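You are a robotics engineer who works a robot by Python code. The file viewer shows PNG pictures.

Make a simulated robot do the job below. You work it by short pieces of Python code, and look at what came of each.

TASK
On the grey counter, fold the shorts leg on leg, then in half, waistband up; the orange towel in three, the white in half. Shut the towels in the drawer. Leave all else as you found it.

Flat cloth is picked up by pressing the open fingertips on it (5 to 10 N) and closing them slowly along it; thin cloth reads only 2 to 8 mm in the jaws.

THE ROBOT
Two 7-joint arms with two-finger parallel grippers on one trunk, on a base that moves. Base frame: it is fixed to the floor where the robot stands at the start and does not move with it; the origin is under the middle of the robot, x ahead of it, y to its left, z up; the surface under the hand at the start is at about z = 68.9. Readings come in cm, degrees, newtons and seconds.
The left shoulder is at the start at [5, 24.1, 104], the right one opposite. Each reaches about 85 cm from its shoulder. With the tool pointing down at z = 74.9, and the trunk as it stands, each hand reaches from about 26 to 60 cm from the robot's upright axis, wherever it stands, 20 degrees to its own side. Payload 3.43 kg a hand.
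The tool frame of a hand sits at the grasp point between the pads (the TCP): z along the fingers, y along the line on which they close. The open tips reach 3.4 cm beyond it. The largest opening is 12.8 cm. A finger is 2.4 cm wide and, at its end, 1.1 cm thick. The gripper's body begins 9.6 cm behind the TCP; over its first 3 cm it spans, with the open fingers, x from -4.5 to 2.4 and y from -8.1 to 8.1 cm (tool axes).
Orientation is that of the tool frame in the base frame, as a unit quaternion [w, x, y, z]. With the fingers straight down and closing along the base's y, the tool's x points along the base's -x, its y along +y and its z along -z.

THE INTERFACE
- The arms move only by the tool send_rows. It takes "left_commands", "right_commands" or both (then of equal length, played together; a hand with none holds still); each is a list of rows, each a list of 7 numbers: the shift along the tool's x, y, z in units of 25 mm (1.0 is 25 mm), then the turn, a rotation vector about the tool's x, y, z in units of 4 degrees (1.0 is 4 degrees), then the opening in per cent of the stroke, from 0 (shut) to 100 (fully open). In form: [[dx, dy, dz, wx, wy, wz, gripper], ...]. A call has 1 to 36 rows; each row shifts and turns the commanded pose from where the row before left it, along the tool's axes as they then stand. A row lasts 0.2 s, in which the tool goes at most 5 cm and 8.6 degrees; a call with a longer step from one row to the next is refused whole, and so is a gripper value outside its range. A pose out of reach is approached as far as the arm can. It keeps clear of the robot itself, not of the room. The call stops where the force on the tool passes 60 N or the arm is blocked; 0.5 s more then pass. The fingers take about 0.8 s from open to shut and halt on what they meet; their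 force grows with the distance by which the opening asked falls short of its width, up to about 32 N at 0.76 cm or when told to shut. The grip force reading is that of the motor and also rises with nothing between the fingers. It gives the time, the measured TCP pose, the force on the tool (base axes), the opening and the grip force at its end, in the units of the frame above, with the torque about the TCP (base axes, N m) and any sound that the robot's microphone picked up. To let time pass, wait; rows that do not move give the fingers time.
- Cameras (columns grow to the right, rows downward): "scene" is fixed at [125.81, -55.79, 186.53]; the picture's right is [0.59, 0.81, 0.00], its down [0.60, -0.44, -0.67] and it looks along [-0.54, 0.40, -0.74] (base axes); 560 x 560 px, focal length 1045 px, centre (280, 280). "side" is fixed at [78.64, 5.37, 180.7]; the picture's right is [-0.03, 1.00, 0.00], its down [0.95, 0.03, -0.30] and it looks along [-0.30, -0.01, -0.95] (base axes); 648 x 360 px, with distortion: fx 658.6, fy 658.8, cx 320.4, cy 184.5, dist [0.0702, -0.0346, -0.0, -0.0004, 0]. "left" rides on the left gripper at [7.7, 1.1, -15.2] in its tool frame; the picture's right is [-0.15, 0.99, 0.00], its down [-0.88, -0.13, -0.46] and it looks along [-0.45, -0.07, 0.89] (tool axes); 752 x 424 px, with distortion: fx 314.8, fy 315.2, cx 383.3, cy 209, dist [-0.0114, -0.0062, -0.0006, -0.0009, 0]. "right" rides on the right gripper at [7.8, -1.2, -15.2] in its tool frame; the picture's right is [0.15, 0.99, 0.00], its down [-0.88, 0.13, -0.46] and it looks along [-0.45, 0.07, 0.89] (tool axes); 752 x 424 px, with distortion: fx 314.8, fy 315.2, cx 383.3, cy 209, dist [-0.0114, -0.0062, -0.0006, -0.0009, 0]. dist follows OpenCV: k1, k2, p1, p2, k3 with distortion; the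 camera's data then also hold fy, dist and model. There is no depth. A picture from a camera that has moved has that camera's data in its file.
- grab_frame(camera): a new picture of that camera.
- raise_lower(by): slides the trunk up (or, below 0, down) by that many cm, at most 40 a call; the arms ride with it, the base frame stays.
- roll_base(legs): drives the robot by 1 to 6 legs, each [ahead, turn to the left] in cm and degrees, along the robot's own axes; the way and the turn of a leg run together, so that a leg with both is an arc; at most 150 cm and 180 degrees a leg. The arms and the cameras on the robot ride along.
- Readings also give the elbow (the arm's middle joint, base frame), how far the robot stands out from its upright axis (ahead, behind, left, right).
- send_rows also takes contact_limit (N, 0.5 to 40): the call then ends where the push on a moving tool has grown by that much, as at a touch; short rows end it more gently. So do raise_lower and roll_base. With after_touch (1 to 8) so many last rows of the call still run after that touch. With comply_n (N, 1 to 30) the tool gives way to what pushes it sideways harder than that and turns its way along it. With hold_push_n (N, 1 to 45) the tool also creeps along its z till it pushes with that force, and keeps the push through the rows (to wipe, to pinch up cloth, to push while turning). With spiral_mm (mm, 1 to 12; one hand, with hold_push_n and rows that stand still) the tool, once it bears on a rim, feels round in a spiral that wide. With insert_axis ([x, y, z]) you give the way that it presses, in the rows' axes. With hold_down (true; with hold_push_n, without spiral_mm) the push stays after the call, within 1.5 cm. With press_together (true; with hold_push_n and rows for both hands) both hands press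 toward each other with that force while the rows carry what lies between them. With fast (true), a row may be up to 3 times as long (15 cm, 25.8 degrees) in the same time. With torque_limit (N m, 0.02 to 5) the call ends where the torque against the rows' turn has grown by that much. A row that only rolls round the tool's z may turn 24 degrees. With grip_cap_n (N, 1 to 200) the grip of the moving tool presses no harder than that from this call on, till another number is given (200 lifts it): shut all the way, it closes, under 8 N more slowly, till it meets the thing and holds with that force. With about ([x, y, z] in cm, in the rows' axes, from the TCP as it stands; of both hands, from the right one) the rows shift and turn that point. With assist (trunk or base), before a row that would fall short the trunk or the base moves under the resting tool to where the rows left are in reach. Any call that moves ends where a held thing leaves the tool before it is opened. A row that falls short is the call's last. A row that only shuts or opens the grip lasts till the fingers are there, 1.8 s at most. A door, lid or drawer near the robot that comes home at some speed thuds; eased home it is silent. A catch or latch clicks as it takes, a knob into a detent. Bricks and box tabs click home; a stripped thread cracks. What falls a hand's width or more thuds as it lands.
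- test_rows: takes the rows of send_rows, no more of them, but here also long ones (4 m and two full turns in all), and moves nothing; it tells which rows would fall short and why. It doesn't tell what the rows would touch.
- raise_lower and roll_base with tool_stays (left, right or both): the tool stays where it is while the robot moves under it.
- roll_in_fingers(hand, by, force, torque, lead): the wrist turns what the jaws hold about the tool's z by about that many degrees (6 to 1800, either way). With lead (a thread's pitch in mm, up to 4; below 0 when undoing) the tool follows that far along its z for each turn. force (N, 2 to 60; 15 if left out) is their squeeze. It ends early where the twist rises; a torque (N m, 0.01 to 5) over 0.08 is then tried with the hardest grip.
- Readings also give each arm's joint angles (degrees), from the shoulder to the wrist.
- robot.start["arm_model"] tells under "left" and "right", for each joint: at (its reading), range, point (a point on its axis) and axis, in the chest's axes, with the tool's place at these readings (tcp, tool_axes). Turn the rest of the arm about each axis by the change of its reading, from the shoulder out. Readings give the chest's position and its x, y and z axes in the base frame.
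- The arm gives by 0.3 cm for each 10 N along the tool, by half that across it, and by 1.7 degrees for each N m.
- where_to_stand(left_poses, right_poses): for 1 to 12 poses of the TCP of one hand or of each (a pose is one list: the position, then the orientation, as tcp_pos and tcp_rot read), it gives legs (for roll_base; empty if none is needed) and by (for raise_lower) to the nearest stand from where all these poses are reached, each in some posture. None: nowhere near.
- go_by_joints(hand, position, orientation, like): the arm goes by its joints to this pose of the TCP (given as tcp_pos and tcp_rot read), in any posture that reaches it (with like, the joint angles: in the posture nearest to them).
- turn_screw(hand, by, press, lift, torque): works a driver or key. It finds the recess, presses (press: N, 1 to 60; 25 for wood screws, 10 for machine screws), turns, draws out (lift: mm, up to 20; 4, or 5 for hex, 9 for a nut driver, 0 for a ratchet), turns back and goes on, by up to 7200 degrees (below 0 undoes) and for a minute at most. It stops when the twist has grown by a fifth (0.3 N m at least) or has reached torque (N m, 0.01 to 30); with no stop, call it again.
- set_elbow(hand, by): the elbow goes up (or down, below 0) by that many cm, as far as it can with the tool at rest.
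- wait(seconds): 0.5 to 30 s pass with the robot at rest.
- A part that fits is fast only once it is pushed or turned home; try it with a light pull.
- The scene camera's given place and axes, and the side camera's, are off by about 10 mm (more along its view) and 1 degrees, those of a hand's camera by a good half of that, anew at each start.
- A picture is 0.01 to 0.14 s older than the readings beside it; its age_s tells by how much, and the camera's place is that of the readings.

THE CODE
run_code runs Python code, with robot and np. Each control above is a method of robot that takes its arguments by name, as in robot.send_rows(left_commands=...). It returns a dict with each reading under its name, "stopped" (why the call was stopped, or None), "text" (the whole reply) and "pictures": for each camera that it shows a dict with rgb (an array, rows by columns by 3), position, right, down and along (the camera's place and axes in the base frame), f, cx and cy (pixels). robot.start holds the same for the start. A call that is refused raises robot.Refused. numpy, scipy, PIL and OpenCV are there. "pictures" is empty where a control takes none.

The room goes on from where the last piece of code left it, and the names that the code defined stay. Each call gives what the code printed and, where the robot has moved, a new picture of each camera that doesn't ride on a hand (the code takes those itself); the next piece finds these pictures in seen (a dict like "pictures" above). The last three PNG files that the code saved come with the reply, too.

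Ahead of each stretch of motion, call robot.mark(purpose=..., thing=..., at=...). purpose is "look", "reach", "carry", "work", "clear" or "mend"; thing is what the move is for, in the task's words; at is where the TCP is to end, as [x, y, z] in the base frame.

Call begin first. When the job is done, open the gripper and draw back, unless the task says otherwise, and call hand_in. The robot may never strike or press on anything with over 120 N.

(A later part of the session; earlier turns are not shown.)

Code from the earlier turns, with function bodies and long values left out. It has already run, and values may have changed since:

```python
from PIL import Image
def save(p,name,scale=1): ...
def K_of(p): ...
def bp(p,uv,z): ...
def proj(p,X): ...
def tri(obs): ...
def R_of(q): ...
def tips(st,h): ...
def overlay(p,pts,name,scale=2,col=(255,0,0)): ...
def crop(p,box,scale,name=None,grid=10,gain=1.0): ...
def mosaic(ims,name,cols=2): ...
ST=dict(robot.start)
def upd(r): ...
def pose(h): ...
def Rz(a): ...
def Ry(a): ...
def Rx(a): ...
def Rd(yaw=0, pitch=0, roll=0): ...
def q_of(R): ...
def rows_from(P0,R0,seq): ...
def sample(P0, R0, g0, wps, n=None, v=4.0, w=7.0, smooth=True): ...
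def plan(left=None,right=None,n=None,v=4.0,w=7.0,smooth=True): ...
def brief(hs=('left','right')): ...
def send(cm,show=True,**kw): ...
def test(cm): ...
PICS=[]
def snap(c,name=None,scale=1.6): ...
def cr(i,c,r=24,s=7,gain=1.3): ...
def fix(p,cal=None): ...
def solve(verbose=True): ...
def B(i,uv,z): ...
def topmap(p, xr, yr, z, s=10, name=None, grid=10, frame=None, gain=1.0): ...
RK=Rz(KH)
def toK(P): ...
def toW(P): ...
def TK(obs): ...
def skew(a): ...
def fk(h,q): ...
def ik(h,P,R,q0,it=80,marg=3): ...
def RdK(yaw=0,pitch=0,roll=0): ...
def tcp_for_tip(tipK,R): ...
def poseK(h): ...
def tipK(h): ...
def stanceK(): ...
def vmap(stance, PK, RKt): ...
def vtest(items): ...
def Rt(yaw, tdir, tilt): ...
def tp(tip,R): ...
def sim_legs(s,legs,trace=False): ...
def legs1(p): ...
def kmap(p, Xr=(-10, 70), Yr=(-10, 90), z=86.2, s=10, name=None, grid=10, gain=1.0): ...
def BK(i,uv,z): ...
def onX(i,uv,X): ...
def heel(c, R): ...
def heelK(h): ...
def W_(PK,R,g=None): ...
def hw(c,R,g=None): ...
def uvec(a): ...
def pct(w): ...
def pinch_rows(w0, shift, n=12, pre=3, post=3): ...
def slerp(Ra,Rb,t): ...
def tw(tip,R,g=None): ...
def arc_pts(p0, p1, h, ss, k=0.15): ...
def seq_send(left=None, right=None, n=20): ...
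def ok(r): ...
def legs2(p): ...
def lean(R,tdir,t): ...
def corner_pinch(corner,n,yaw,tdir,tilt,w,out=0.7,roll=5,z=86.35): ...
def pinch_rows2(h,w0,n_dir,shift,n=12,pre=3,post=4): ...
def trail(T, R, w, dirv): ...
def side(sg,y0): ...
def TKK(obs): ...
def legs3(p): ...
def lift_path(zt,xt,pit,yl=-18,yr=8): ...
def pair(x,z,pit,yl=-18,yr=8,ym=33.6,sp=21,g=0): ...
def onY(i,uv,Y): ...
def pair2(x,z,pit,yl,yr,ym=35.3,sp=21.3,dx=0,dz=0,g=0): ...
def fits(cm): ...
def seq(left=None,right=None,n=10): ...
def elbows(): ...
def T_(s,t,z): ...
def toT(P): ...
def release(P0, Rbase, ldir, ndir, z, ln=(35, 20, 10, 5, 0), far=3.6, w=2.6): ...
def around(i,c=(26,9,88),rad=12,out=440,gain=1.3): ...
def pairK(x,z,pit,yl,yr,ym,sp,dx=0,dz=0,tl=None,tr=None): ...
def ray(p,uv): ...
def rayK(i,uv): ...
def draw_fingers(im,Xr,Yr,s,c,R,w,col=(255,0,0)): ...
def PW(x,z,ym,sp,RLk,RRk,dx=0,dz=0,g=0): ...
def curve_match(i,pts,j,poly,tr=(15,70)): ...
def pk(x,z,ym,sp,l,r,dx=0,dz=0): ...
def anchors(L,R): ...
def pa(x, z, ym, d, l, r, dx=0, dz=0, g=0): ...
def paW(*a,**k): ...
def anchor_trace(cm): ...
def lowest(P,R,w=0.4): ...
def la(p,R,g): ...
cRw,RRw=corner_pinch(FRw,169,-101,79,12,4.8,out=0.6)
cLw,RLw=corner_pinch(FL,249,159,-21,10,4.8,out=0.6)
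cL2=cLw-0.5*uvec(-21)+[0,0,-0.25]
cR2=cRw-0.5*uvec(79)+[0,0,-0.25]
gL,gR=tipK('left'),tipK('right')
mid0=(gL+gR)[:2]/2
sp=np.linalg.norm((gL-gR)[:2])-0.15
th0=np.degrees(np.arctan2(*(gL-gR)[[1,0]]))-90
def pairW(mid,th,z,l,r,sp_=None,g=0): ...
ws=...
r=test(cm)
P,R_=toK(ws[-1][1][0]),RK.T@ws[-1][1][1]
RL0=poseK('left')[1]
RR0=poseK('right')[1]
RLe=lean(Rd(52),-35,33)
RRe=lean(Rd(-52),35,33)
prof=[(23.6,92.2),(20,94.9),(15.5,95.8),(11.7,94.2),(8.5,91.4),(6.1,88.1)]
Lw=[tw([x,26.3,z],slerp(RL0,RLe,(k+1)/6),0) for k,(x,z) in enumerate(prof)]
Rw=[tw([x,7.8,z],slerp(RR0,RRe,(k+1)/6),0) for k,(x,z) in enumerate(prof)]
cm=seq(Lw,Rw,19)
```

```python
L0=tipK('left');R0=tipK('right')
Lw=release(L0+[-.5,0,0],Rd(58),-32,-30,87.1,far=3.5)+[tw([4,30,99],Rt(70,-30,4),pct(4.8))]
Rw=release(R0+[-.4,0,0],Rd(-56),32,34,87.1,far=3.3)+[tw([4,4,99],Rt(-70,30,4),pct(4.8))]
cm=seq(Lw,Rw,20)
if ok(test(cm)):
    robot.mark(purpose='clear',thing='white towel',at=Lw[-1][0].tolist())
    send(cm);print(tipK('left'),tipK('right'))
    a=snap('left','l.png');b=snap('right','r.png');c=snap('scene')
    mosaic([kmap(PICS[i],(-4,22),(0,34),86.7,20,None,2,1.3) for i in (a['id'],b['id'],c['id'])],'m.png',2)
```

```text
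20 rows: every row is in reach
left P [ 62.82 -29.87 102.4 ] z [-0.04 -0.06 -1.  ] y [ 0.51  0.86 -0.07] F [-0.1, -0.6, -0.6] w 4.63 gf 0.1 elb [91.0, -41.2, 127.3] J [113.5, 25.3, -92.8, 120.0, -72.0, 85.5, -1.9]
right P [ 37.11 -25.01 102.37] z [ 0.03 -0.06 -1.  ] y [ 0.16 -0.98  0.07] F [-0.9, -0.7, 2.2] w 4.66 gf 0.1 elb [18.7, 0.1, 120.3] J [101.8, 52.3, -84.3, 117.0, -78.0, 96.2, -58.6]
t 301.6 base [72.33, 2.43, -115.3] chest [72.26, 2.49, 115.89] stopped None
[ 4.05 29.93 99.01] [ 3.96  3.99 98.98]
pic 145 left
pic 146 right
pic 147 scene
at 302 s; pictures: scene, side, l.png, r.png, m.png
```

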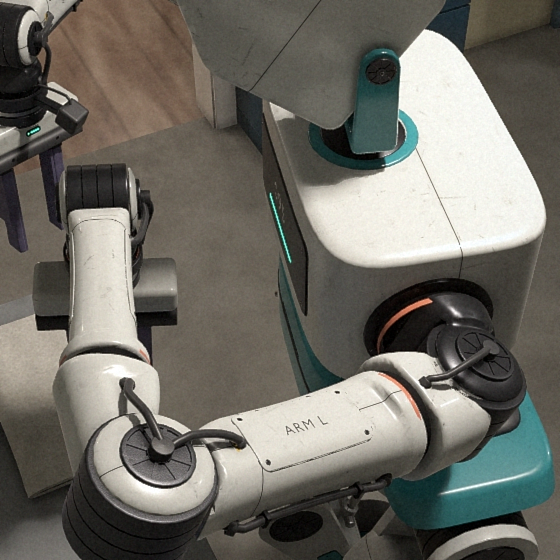

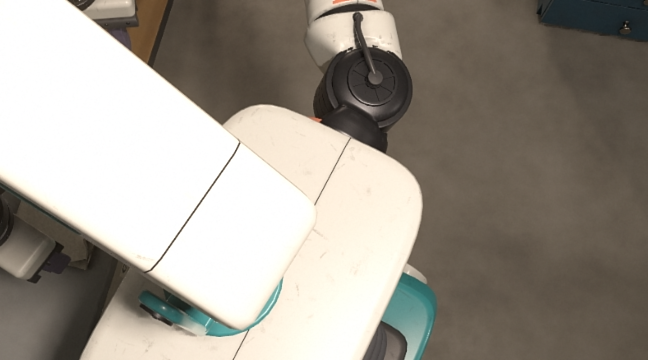

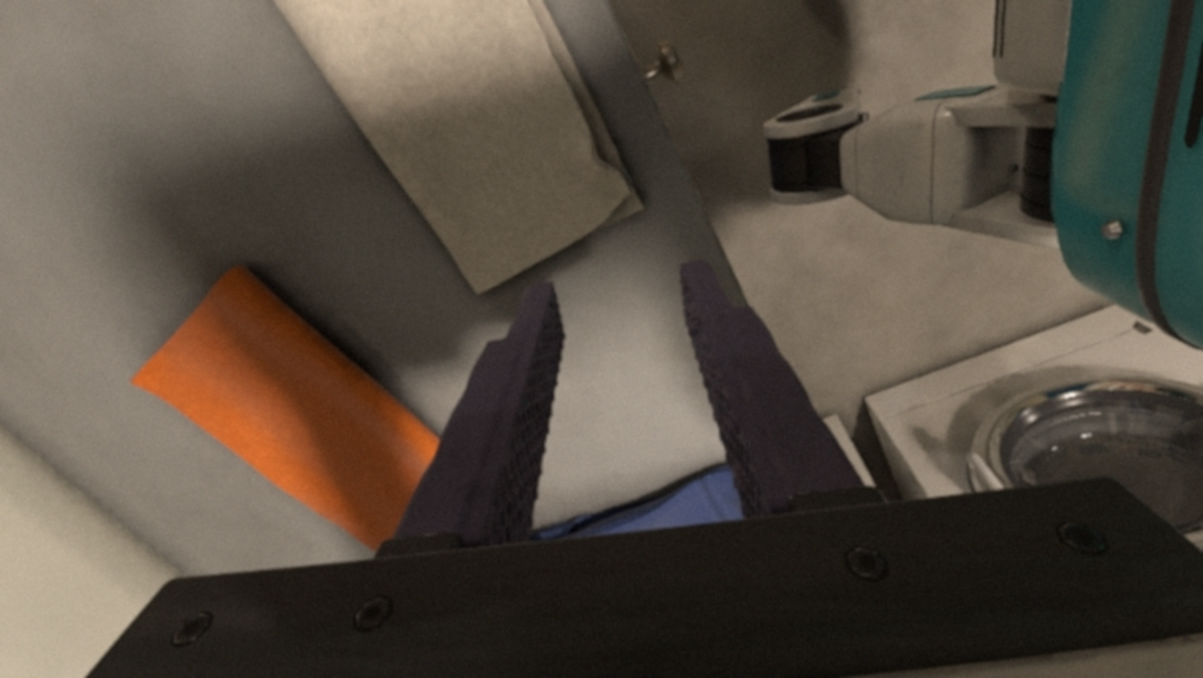

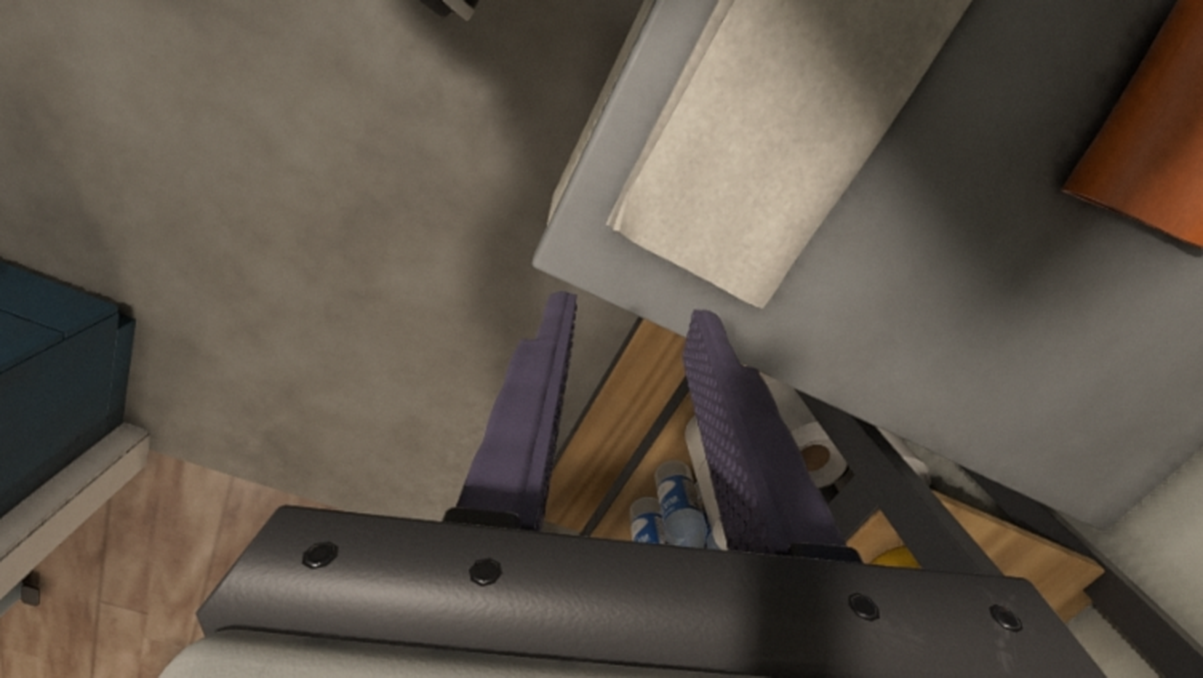

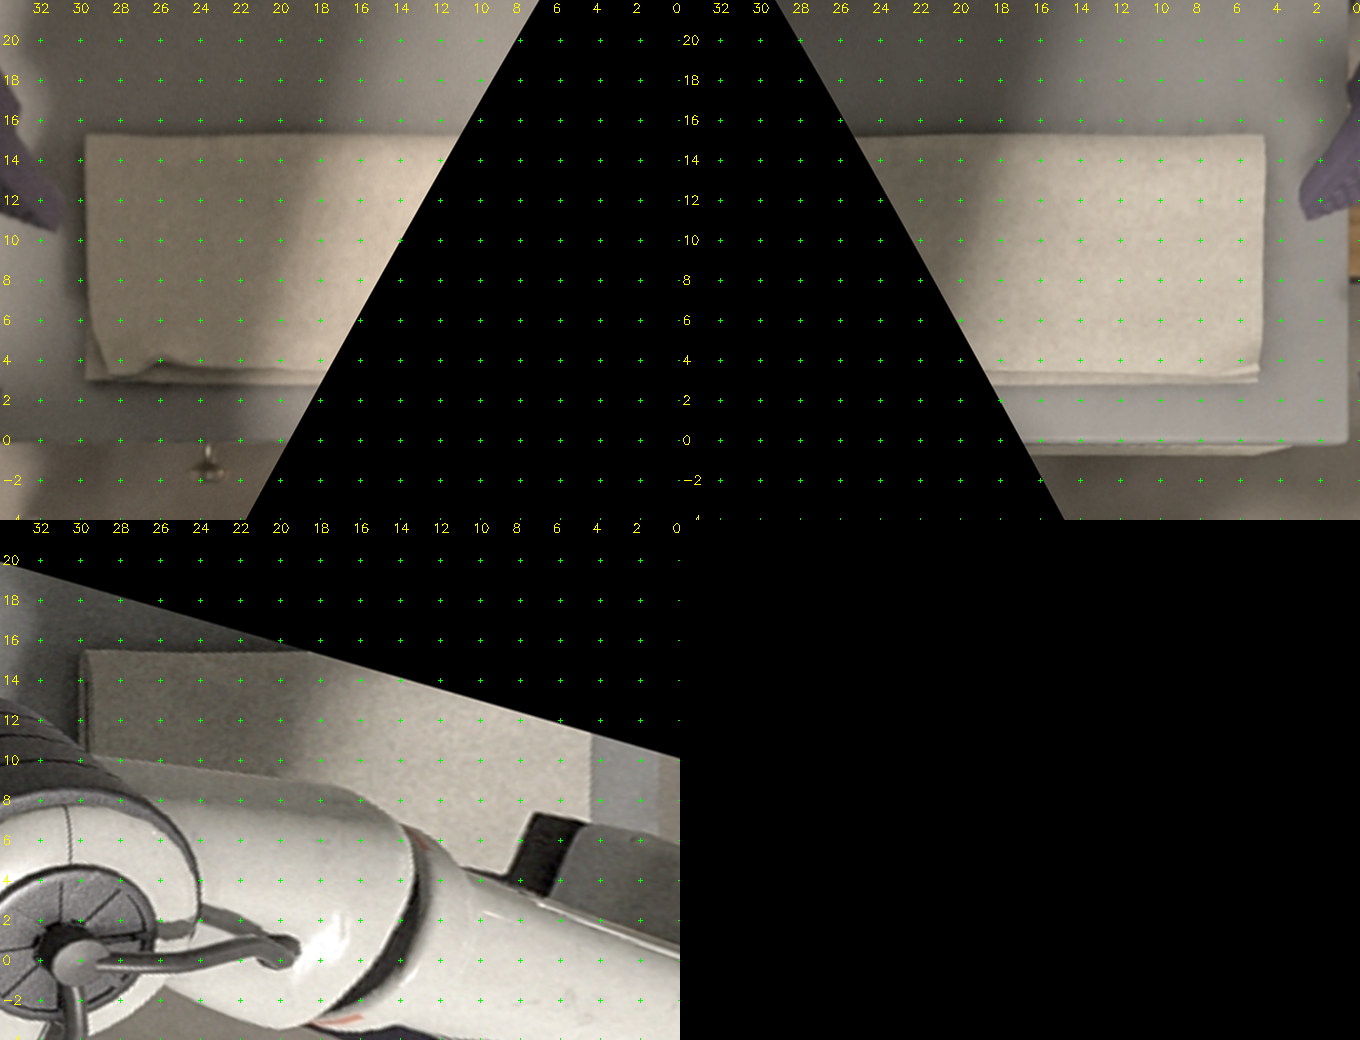

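```python
mosaic([cr(142,(518,32),40,6,1.5),cr(145,(415,40),24,10,1.5),cr(122,(426,190),24,10,1.5),cr(140,(168,457),24,10,1.5)],'m.png',2)
print({k:ST[k] for k in ST if 'stop' in k or 'cut' in k})
for h in('left','right'): print(h,[j['range'] for j in robot.start['arm_model'][h]['joints']] if 'joints' in robot.start['arm_model'][h] else robot.start['arm_model'][h])
```

```text
{'stopped': None, 'stopped in row 10 (left hand)': "the force on the tool changed by as much as was asked; the commanded pose now lies on the row's line, as far along as the tool got", 'cut short': 'leg 3', 'stopped in row 7 (right hand)': "the force on the tool changed by as much as was asked; the commanded pose now lies on the row's line, as far along as the tool got", 'stopped in row 6 (left hand)': "the force on the tool changed by as much as was asked; the commanded pose now lies on the row's line, as far along as the tool got", 'stops so far': 2, 'stopped in leg 3': "the robot was blocked (the scanner: something stands in the base's way); the commanded pose is now the measured one", 'stopped in leg 2': "the robot was blocked (the scanner: something stands in the base's way); the commanded pose is now the measured one", 'stopped in row 8 (right hand)': "the force on the tool changed by as much as was asked; the commanded pose now lies on the row's line, as far along as the tool got", 'stopped in row 8 (left hand)': "the force on the tool changed by as much as was asked; the commanded pose now lies on the row's line, as far along as the tool got"}
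left {'at': [91.87, 46.8, -83.55, 95.78, -87.88, 97.6, -130.72], 'range': [[-66.0, 170.0], [-23.0, 147.0], [-147.0, 147.0], [2.0, 144.0], [-164.0, 164.0], [-115.0, 115.0], [-172.0, 172.0]], 'point': [[5.0, 17.67, 0.0], [5.0, 24.11, 0.0], [11.36, 30.89, 0.21], [27.65, 45.35, 0.97], [35.37, 39.47, 2.31], [48.59, 24.16, 5.03], [48.59, 24.16, -0.47]], 'axis': [[0.0, -1.0, 0.0], [-0.0327, 0.0, 0.9995], [-0.6841, -0.729, -0.0224], [0.1143, -0.0769, -0.9905], [-0.6478, 0.7501, -0.133], [0.7569, 0.6535, -0.0007], [0.0, 0.0009, 1.0]], 'slides': [False, False, False, False, False, False, False], 'tcp': [48.59, 24.14, -18.57], 'tool_axes': [[-1.0, -0.0015, 0.0], [-0.0015, 1.0, -0.0009], [0.0, -0.0009, -1.0]]}
right {'at': [110.8, 38.61, -92.99, 106.89, -71.55, 94.84, -111.35], 'range': [[-66.0, 170.0], [-23.0, 147.0], [-147.0, 147.0], [2.0, 144.0], [-164.0, 164.0], [-115.0, 115.0], [-172.0, 172.0]], 'point': [[5.0, -17.68, 0.0], [5.0, -24.12, 0.0], [11.79, -29.92, 2.58], [28.85, -41.9, 8.95], [34.08, -33.73, 10.39], [41.48, -14.8, 12.11], [41.49, -14.8, 6.61]], 'axis': [[0.0, -1.0, 0.0], [0.3551, 0.0, -0.9348], [0.7305, -0.6241, 0.2774], [-0.3241, 0.0408, 0.9451], [0.363, 0.928, 0.0844], [-0.9313, 0.3643, -0.0003], [0.0002, -0.0001, -1.0]], 'slides': [False, False, False, False, False, False, False], 'tcp': [41.49, -14.8, -11.49], 'tool_axes': [[-1.0, 0.0002, -0.0002], [0.0002, 1.0, -0.0001], [0.0002, -0.0001, -1.0]]}
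at 302 s; pictures: m.png
```

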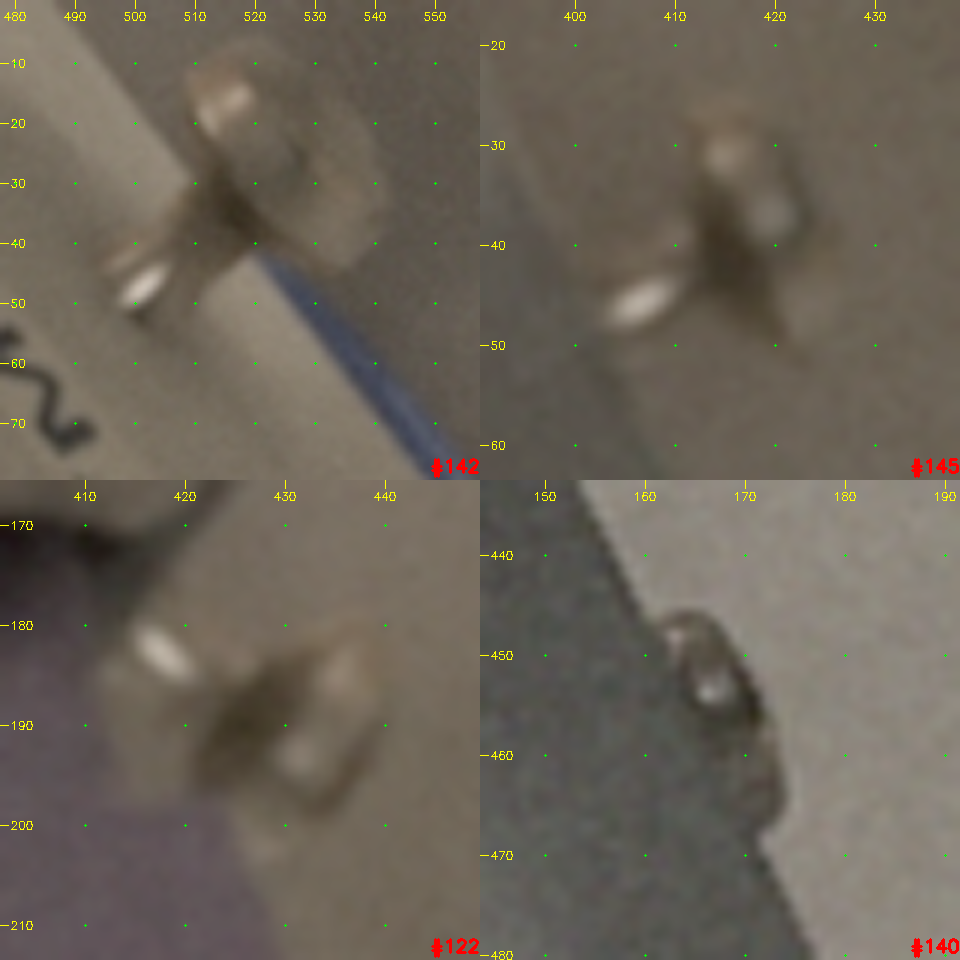

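```python
print(TKK([(142,(524,27)),(145,(419,38.5)),(122,(431,191)),(140,(166,457))]))
KN=np.array([-2.2,23.6,74.0])
def Rknob(tdir,tilt,sgn=1):
    # tool z leaned toward tdir; closing axis square to the knob's stem (X)
    z=np.array([np.sin(np.radians(tilt))*np.cos(np.radians(tdir)),np.sin(np.radians(tilt))*np.sin(np.radians(tdir)),-np.cos(np.radians(tilt))])
    y=np.cross([1,0,0],z);y/=np.linalg.norm(y);y*=sgn*np.sign(y[1]);return np.stack([np.cross(y,z),y,z],1)
def kp(X,R,dep=1.4): return tp(np.array([X,23.6,74.0])+dep*R[:,2],R)
for Y in (33.5,29.5):
  S1=(-58,Y,0)
  Lrest=tp([-12,42,100],Rt(50,-20,10))
  for tdir,tilt in ((55,50),(45,45),(65,55)):
    for sgn in (1,-1):
        R_=Rknob(tdir,tilt,sgn);print(Y,tdir,tilt,sgn,end=' ')
        vtest([(S1,Lrest,kp(X,R_)) for X in (-2.2,-12,-22,-30,-38)])
```

```text
(array([-2.07, 23.54, 74.01]), np.float64(1.8))
33.5 55 50 1 every row is in reach
33.5 55 50 -1 right hand would fall short: row 5 (row 5: the arm would meet the robot's body; short by 1.5 cm and 0.0 degrees; no clear posture reaches the last pose from here; it does with the base -10.0 cm ahead and 0.0 to the left; it does with the tool turned by [14.0, 4.0, 4.0] degrees about the base axes; with assist the robot looks for a place from which the rows are in reach)
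33.5 45 45 1 right hand would fall short: row 4, 5 (row 4: the arm would meet the robot's body; short by 1.1 cm and 0.0 degrees; no clear posture reaches the last pose from here; it does with the base -10.0 cm ahead and 0.0 to the left; it does with the tool turned by [11.0, -5.0, 9.0] degrees about the base axes; with assist the robot looks for a place from which the rows are in reach)
33.5 45 45 -1 right hand would fall short: row 5 (row 5: the arm would meet the robot's body; short by 2.9 cm and 0.0 degrees; no clear posture reaches the last pose from here; it does with the base -10.0 cm ahead and 0.0 to the left; it does with the tool turned by [11.0, -5.0, 9.0] degrees about the base axes; with assist the robot looks for a place from which the rows are in reach)
33.5 65 55 1 every row is in reach
33.5 65 55 -1 every row is in reach
29.5 55 50 1 right hand would fall short: row 5 (row 5: the arm would meet the robot's body; short by 8.3 cm and 0.0 degrees; no clear posture reaches the last pose from here; it does with the base -10.0 cm ahead and 0.0 to the left; it does with the tool turned by [0.0, -10.0, 11.0] degrees about the base axes; with assist the robot looks for a place from which the rows are in reach)
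29.5 55 50 -1 right hand would fall short: row 5 (row 5: the arm would meet the robot's body; short by 2.9 cm and 0.0 degrees; no clear posture reaches the last pose from here; it does with the base -10.0 cm ahead and 0.0 to the left; it does with the tool turned by [14.0, 4.0, 4.0] degrees about the base axes; with assist the robot looks for a place from which the rows are in reach)
29.5 45 45 1 right hand would fall short: row 4, 5 (row 4: the arm would meet the robot's body; short by 1.1 cm and 0.0 degrees; no clear posture reaches the last pose from here; it does with the base -10.0 cm ahead and 0.0 to the left; it does with the tool turned by [2.0, -21.0, 21.0] degrees about the base axes; with assist the robot looks for a place from which the rows are in reach)
29.5 45 45 -1 right hand would fall short: row 5 (row 5: the arm would meet the robot's body; short by 5.0 cm and 0.0 degrees; no clear posture reaches the last pose from here; it does with the base -10.0 cm ahead and 0.0 to the left; it does with the tool turned by [11.0, -5.0, 9.0] degrees about the base axes; with assist the robot looks for a place from which the rows are in reach)
29.5 65 55 1 right hand would fall short: row 5 (row 5: the arm would meet the robot's body; short by 6.4 cm and 0.0 degrees; no clear posture reaches the last pose from here; it does with the base -10.0 cm ahead and 0.0 to the left; it does with the tool turned by [8.0, -4.0, 12.0] degrees about the base axes; with assist the robot looks for a place from which the rows are in reach)
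29.5 65 55 -1 every row is in reach
at 302 s; pictures: scene, side
```

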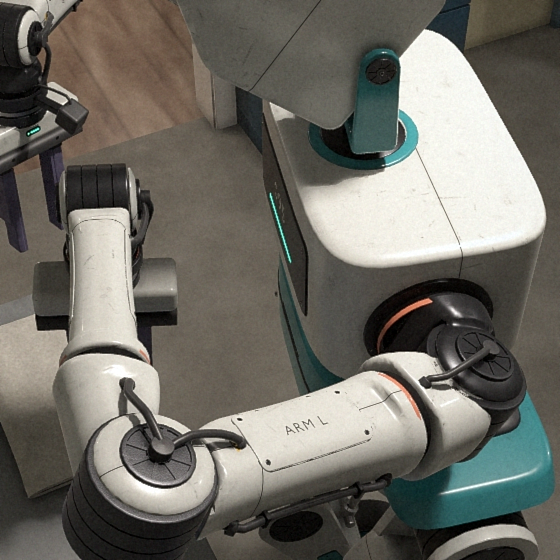

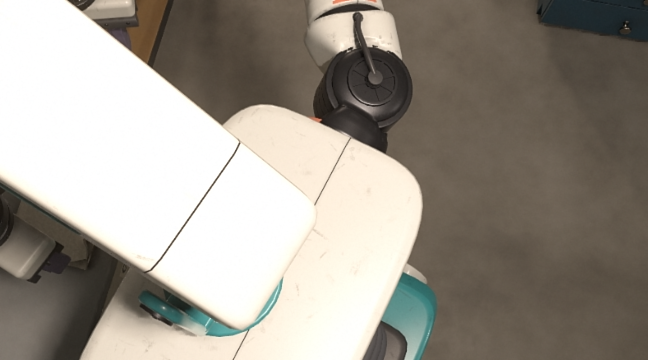

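```python
def lay_poses(xfar,wid,ym,sp,zf=68.6,th=1.0,t0=22,yl=50,yr=-50):
    # hands from first touch of the lower edge to the end of the stroke
    hang=wid-2.0;xg=xfar-wid+2.6
    out=[]
    for x,z,t,o in ((xfar-4,90,t0,0),(xfar-2.5,zf+hang,t0,0),((xfar-2.5+xg)/2,zf+hang/2+2,t0*0.6,0),(xg,zf+th+1.8,3,0),(xg-2.6,zf+th+0.4,-12,2.4),(xg-2.6,zf+16,-5,2.4)):
        out.append((tp([x,ym+sp/2+o,z],Rt(yl,0,t)),tp([x,ym-sp/2-o,z],Rt(yr,0,t))))
    return out
S1=(-59.5,33.5,0)
cl,Rl=corner_pinch((2.9,29.8),-40,50,0,13,5.2,roll=0);cr_,Rr=corner_pinch((2.9,4.9),40,-50,0,13,5.2,roll=0)
it=[(S1,(heel(cl+[0,0,5],Rl),Rl),(heel(cr_+[0,0,5],Rr),Rr)),(S1,(heel(cl+2*uvec(-40),Rl),Rl),(heel(cr_+2*uvec(40),Rr),Rr))]
it+=[(S1,*p) for p in lay_poses(-2,12.4,23.6,19.5)]
print('white');vtest(it)
for S2 in ((-39.5,33.5,0),(-41.5,33.5,0),(-43.5,33.5,0)):
    cl,Rl=corner_pinch((23.5,48),-30,60,10,22,6,roll=0);cr_,Rr=corner_pinch((28.2,20.7),50,-40,10,22,6,roll=0)
    it=[(S2,tp([5,45,100],Rl),tp([5,20,100],Rr)),(S2,(heel(cl+[0,0,5],Rl),Rl),(heel(cr_+[0,0,5],Rr),Rr)),(S2,(heel(cl+2.3*uvec(-30),Rl),Rl),(heel(cr_+2.3*uvec(50),Rr),Rr)),(S2,tp([15,42,101],Rl),tp([17,20,101],Rr))]
    it+=[(S2,*p) for p in lay_poses(-2,14,23.6,21.5,th=1.5)]
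    print('orange',S2);vtest(it)
```

```text
white
left hand would fall short: row 2 (row 2: the arm would meet the robot's body; short by 4.5 cm and 0.0 degrees; another posture of the arm reaches the last pose; with assist the robot looks for a place from which the rows are in reach)
orange (-39.5, 33.5, 0)
right hand would fall short: row 5, 6, 7, 10 (row 5: joint 4 at its end (1 is at the shoulder); short by 4.5 cm and 2.0 degrees; the last pose is in reach with the trunk moved by 5.0 cm; with assist the robot looks for a place from which the rows are in reach)
orange (-41.5, 33.5, 0)
right hand would fall short: row 5, 6 (row 5: joint 4 at its end (1 is at the shoulder); short by 2.3 cm and 1.0 degrees; another posture of the arm reaches the last pose; with assist the robot looks for a place from which the rows are in reach)
orange (-43.5, 33.5, 0)
right hand would fall short: row 3 (row 3: the arm is stretched; short by 1.7 cm and 0.0 degrees; another posture of the arm reaches the last pose; with assist the robot looks for a place from which the rows are in reach)
at 302 s; pictures: scene, side
```

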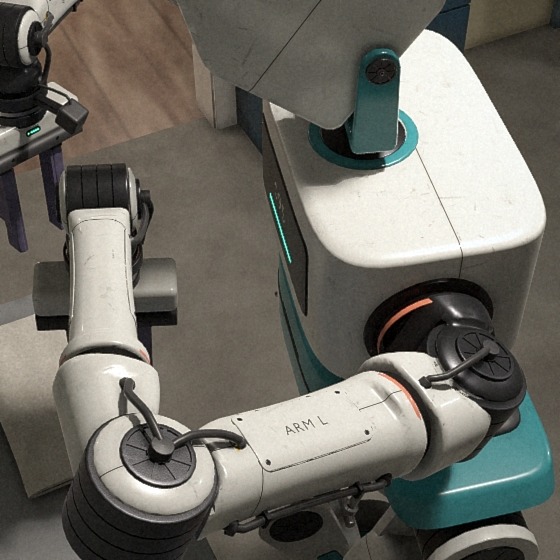

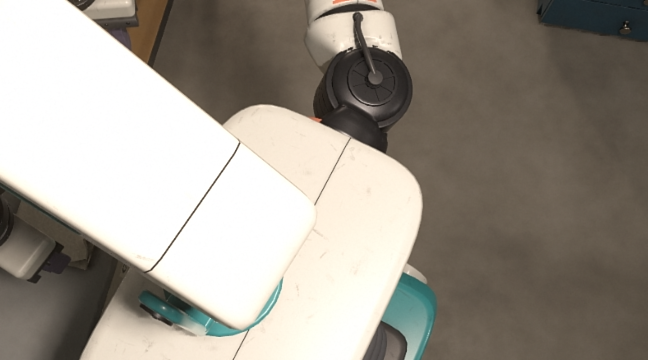

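```python
for S1 in ((-59.5,33.5,0),(-58,33.5,0),(-59.5,31,0)):
    cl,Rl=corner_pinch((2.9,29.8),-40,50,0,0,5.2,roll=11);cr_,Rr=corner_pinch((2.9,4.9),40,-50,-50,5,5.2,roll=11)
    it=[(S1,(heel(cl+[0,0,5],Rl),Rl),(heel(cr_+[0,0,5],Rr),Rr)),(S1,(heel(cl+2*uvec(-40),Rl),Rl),(heel(cr_+2*uvec(40),Rr),Rr))]
    it+=[(S1,*p) for p in lay_poses(-2,12.4,23.6,19.5,t0=10)]
    print('white',S1);vtest(it)
for S2 in ((-40.5,33.5,0),(-41.5,33.5,0),(-41.5,31,0)):
    cl,Rl=corner_pinch((23.5,48),-30,60,0,20,6,roll=0);cr_,Rr=corner_pinch((28.2,20.7),50,-40,10,24,6,roll=0)
    it=[(S2,tp([5,45,100],Rl),tp([5,20,100],Rr)),(S2,(heel(cl+[0,0,5],Rl),Rl),(heel(cr_+[0,0,5],Rr),Rr)),(S2,(heel(cl+2.3*uvec(-30),Rl),Rl),(heel(cr_+2.3*uvec(50),Rr),Rr)),(S2,tp([15,42,101],Rl),tp([17,20,101],Rr))]
    it+=[(S2,*p) for p in lay_poses(-2,14,23.6,21.5,th=1.5,t0=8)]
    print('orange',S2);vtest(it)
```

```text
white (-59.5, 33.5, 0)
left hand would fall short: row 2 (row 2: the arm would meet the robot's body; short by 4.5 cm and 0.0 degrees; another posture of the arm reaches the last pose; with assist the robot looks for a place from which the rows are in reach)
white (-58, 33.5, 0)
left hand would fall short: row 2 (row 2: the arm would meet the robot's body; short by 0.9 cm and 0.0 degrees; another posture of the arm reaches the last pose; with assist the robot looks for a place from which the rows are in reach)
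white (-59.5, 31, 0)
left hand would fall short: row 2 (row 2: the arm would meet the robot's body; short by 1.4 cm and 0.0 degrees; another posture of the arm reaches the last pose; with assist the robot looks for a place from which the rows are in reach)
orange (-40.5, 33.5, 0)
right hand would fall short: row 10 (row 10: joint 4 at its end (1 is at the shoulder); short by 0.6 cm and 0.0 degrees; the last pose is in reach with the trunk moved by 5.0 cm; with assist the robot looks for a place from which the rows are in reach)
orange (-41.5, 33.5, 0)
every row is in reach
orange (-41.5, 31, 0)
every row is in reach
at 302 s; pictures: scene, side
```

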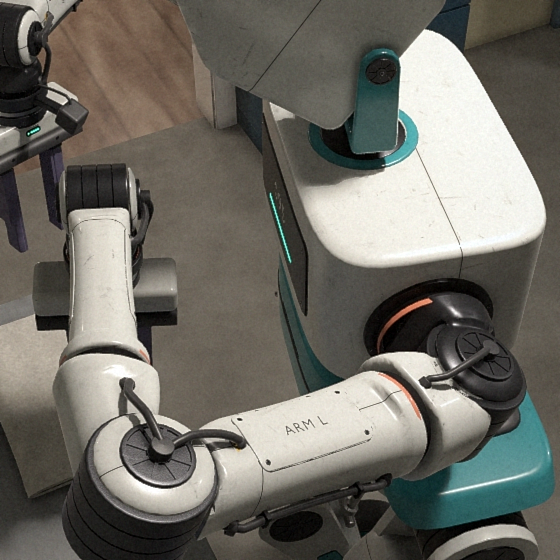

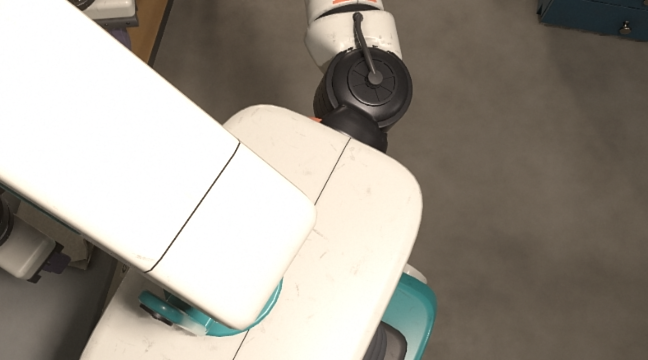

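```python
S0=tuple(stanceK())
for legs in ([[0,9.7],[-28.5,0]],[[0,8],[-28.5,0]]):
    S1=tuple(sim_legs(S0,legs));print(legs,np.round(S1,1))
    cl,Rl=corner_pinch((2.9,29.8),-40,50,0,0,5.2,roll=11);cr_,Rr=corner_pinch((2.9,4.9),40,-50,-50,5,5.2,roll=11)
    it=[(S1,(heel(cl+[0,0,5],Rl),Rl),(heel(cr_+[0,0,5],Rr),Rr)),(S1,(heel(cl+2.3*uvec(-40),Rl),Rl),(heel(cr_+2.3*uvec(40),Rr),Rr))]
    it+=[(S1,*p) for p in lay_poses(-2,12.4,23.6,19.5,t0=10)]
    vtest(it)
    Lrest=tp([-14,44,100],Rt(55,-30,8))
    for tdir,tilt in ((55,50),(62,52)):
        R_=Rknob(tdir,tilt,1);print(tdir,tilt,end=' ')
        vtest([(S1,Lrest,kp(X,R_)) for X in (-2.2,-12,-22,-30,-37.6)]+[(S1,Lrest,kp(-37.6,R_,-4))])
```

```text
[[0, 9.7], [-28.5, 0]] [-58.1  36.   -5. ]
every row is in reach
55 50 every row is in reach
62 52 every row is in reach
[[0, 8], [-28.5, 0]] [-58.   36.8  -6.7]
every row is in reach
55 50 every row is in reach
62 52 every row is in reach
at 302 s; pictures: scene, side
```

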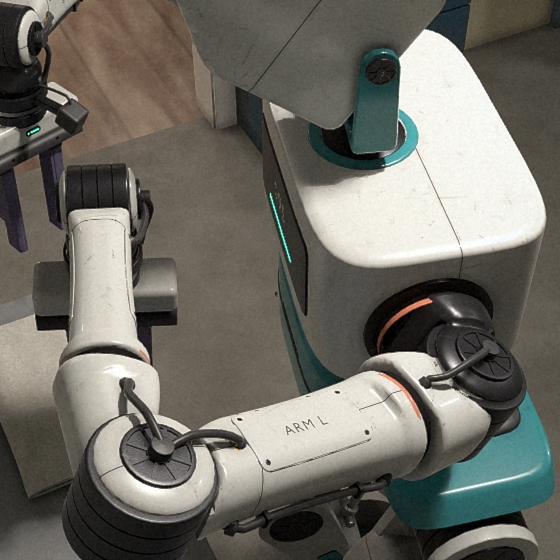

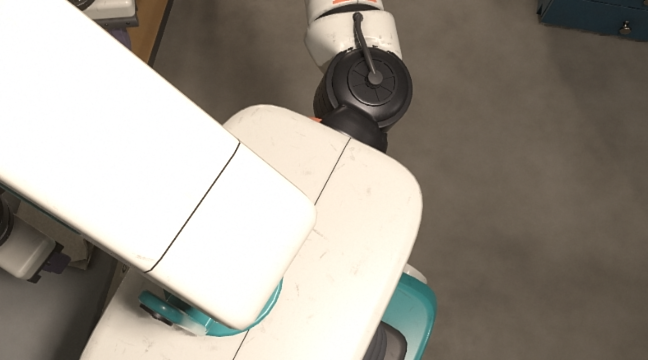

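```python
KN=np.array([-2.1,23.55,74.0])
RKn=Rknob(57,50,1)
def kp(X,R,dep=1.3): return tp(np.array([X,23.55,74.0])+dep*R[:,2],R)
robot.mark(purpose='reach',thing='drawer',at=toW(kp(-2.1,RKn)[0]).tolist())
r=upd(robot.roll_base(legs=[[-3,9.7],[-25.6,0]]));print(r['stopped'],stanceK(),tipK('left'),tipK('right'))
pre=kp(-2.6,RKn,-4.0)
cm=seq([tw([-16,42,100],Rt(62,-30,6),pct(5.2)),tw([-10,42,99],Rt(55,-30,8),pct(5.2))],[tw([-13,16,85],slerp(poseK('right')[1],RKn,0.6),pct(5.5)),W_(*pre,pct(5.5))],n=13)
if ok(test(cm)):
    send(cm)
    b=snap('right','r.png');c=snap('scene');d=snap('side')
    print(proj(fix(b),toW(KN))*1.6)
```

```text
None [-58.36  36.31  -4.63] [-24.31  38.57  99.03] [-19.93  12.98  98.99]
13 rows: every row is in reach
left P [ 77.45 -18.1  102.37] z [-0.09 -0.1  -0.99] y [ 0.71  0.7  -0.13] F [0.9, -0.4, -0.8] w 5.23 gf 0.1 elb [109.1, -10.6, 123.5] J [106.2, 31.3, -92.6, 99.7, -80.7, 87.7, -51.6]
right P [ 53.52 -18.43  78.75] z [ 0.56 -0.53 -0.64] y [ 0.7  -0.13  0.71] F [0.1, 0.7, 0.8] w 5.47 gf 0.0 elb [29.2, 19.6, 104.9] J [59.0, 49.8, -86.7, 89.6, -75.3, 25.6, -157.7]
t 307.4 base [80.41, 30.16, -105.2] chest [80.27, 29.97, 115.89] stopped None
pic 148 right
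pic 149 scene
pic 150 side
[624.   301.81]
at 307 s; pictures: scene, side, r.png
```

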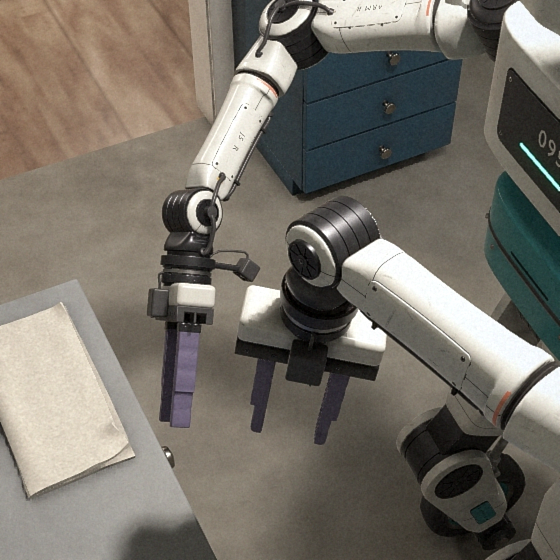

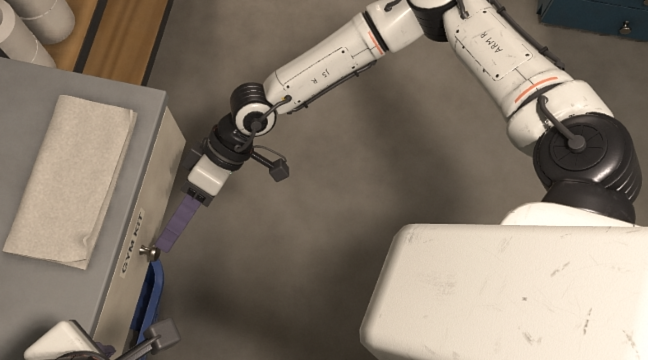

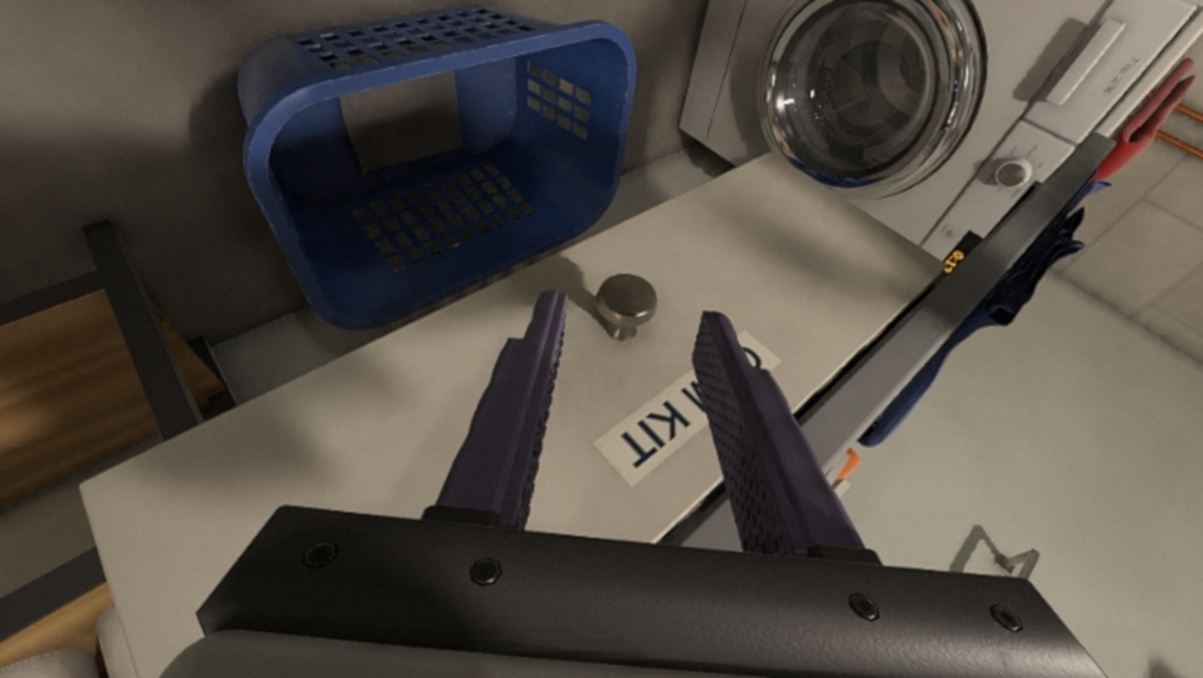

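```python
g=kp(-2.15,RKn)
cm=seq(None,[W_(*kp(-2.3,RKn,-1.0),pct(5.0)),W_(*g,pct(4.6))],n=6)
pull=[W_(*kp(X,RKn),0) for X in (-37.6,)]
full=plan(right=[W_(*g,pct(4.6))]+pull+[W_(*kp(-37.6,RKn,-4),pct(5))],n=24)
if ok(test(cm)) and ok(test(full)):
    robot.mark(purpose='reach',thing='drawer',at=toW(g[0]).tolist())
    send(cm,contact_limit=8)
    if not ST['stopped']:
        send({'right_commands':[[0,0,0,0,0,0,0]]})
    b=snap('right','r.png');print(tipK('right'))
```

```text
6 rows: every row is in reach
24 rows: every row is in reach
right P [ 56.38 -21.67  75.32] z [ 0.55 -0.53 -0.64] y [ 0.69 -0.13  0.71] F [-1.9, -0.4, 0.4] w 4.66 gf 0.1 elb [32.3, 16.2, 102.3] J [56.7, 40.1, -86.0, 79.2, -75.2, 24.5, -160.0]
t 310.1 base [80.41, 30.16, -105.2] chest [80.27, 29.96, 115.89] stopped None
right P [ 56.37 -21.67  75.33] z [ 0.55 -0.53 -0.64] y [ 0.69 -0.13  0.71] F [-2.2, -0.1, 0.3] w 3.07 gf 32.6 elb [32.3, 16.2, 102.3] J [56.7, 40.1, -86.1, 79.2, -75.3, 24.5, -160.0]
t 310.9 base [80.41, 30.16, -105.2] chest [80.26, 29.96, 115.89] stopped None
pic 151 right
[-1.63 24.37 73.15]
at 311 s; pictures: scene, side, r.png
```

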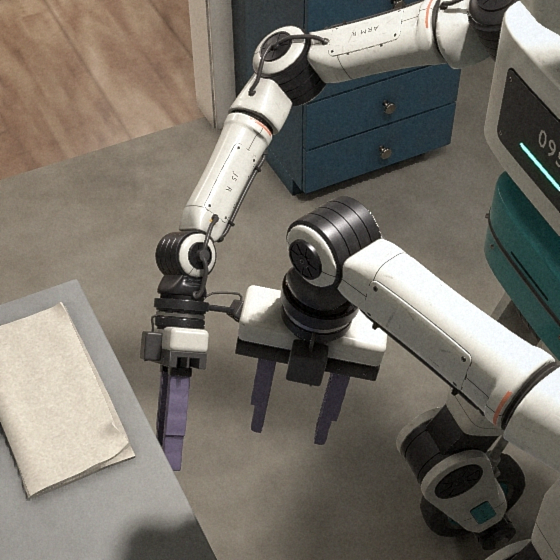

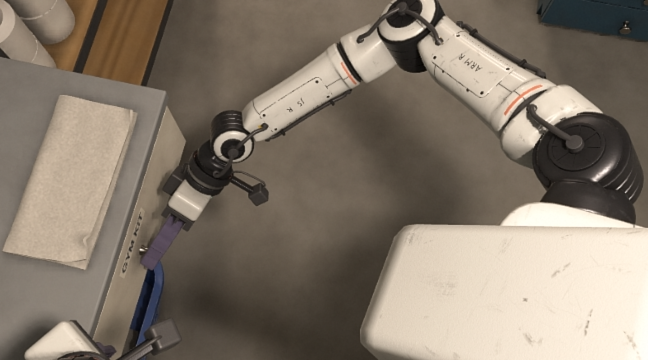

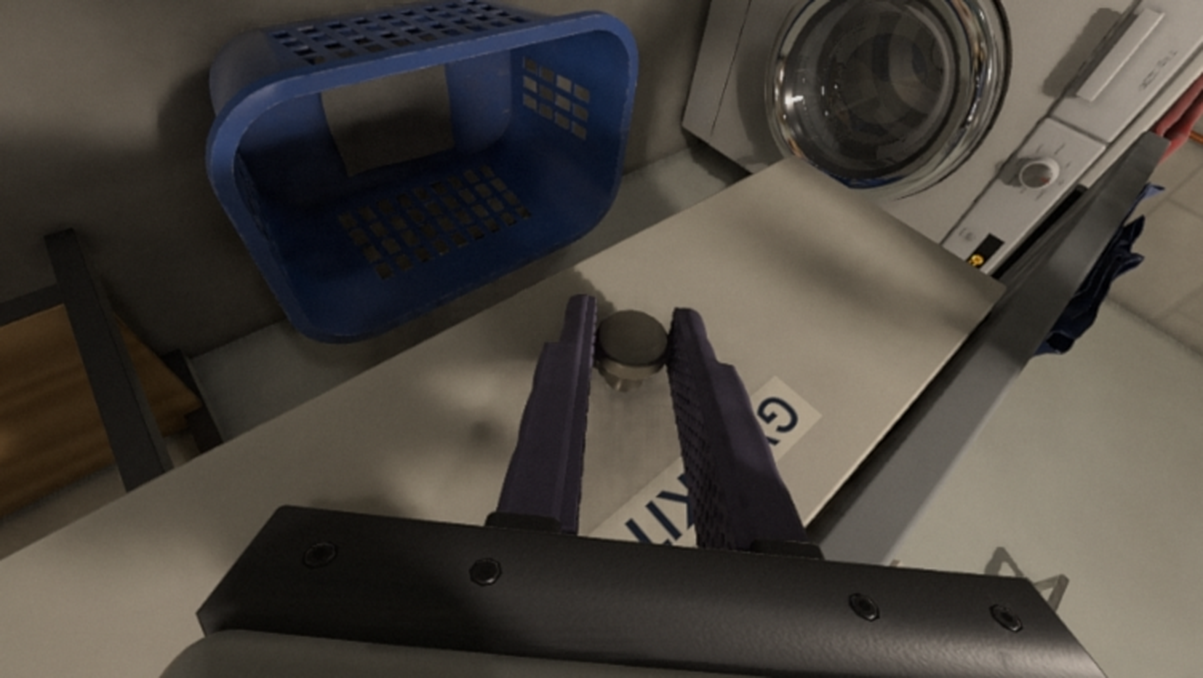

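```python
P0,R0=poseK('right')
n=22;wt=np.ones(n);wt[:4]=[.2,.45,.7,.9];wt[-4:]=[.9,.7,.45,.2];wt*=35.6/wt.sum()
v=R0.T@np.array([-1.,0,0])/2.5
cm={'right_commands':[[*map(float,v*s),0,0,0,0] for s in wt]}
if ok(test(cm)):
    robot.mark(purpose='work',thing='drawer',at=toW(P0+[-35.6,0,0]).tolist())
    r=send(cm,comply_n=10)
    print(poseK('right')[0]-P0,r.get('heard'))
    a=snap('left','l.png');b=snap('right','r.png');c=snap('scene');d=snap('side')
```

```text
22 rows: every row is in reach
right P [62.9  13.29 75.35] z [ 0.55 -0.53 -0.64] y [ 0.7  -0.13  0.7 ] F [-0.4, -2.7, 1.0] w 3.07 gf 32.1 elb [30.3, 44.6, 103.6] J [-32.1, 66.3, -37.1, 135.8, -165.3, 17.8, -107.9]
t 315.7 base [80.41, 30.16, -105.2] chest [80.26, 29.95, 115.89] stopped None
[-35.56   0.01   0.02] None
pic 152 left
pic 153 right
pic 154 scene
pic 155 side
at 316 s; pictures: scene, side, l.png, r.png
```

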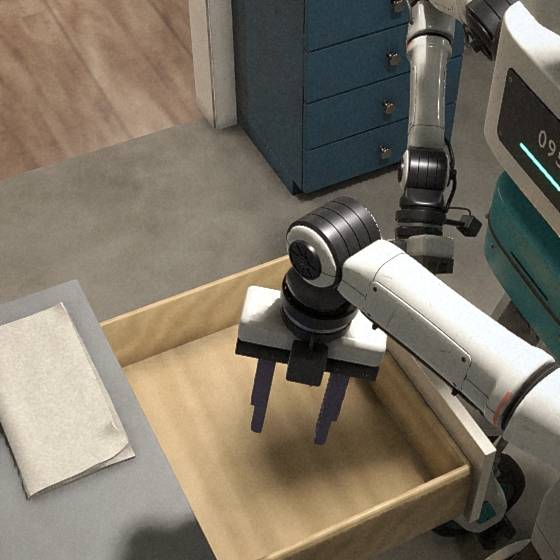

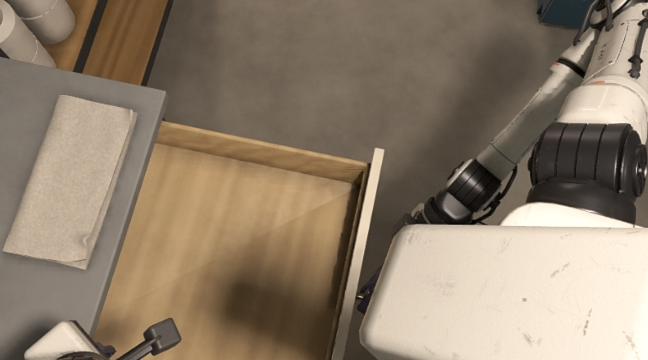

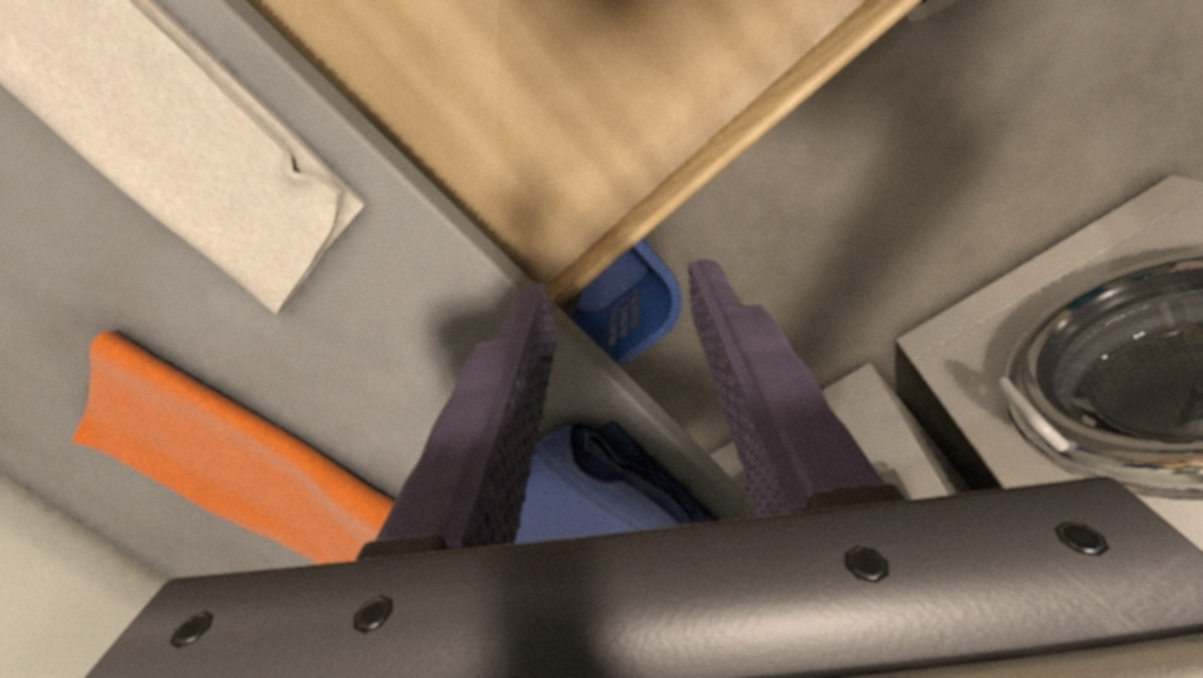

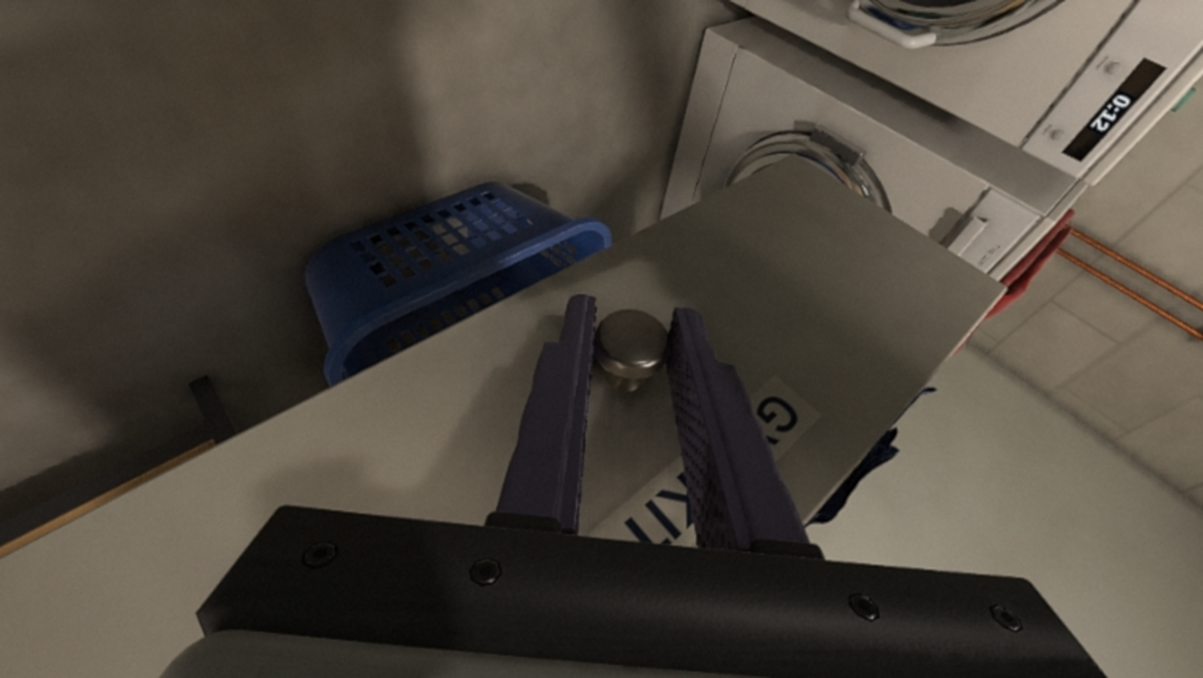

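```python
mosaic([kmap(PICS[155],(-40,4),(-2,50),68.6,12,None,2,1.2),kmap(PICS[155],(-40,4),(-2,50),78.6,12,None,2,1.2),kmap(PICS[154],(-40,4),(-2,50),68.6,12,None,2,1.2),kmap(PICS[154],(-40,4),(-2,50),78.6,12,None,2,1.2)],'m.png',2)
Image.fromarray(crop(PICS[152],(140,60,260,200),7,grid=10,gain=1.0)).save('l.png')
```

```text
at 316 s; pictures: m.png, l.png
```

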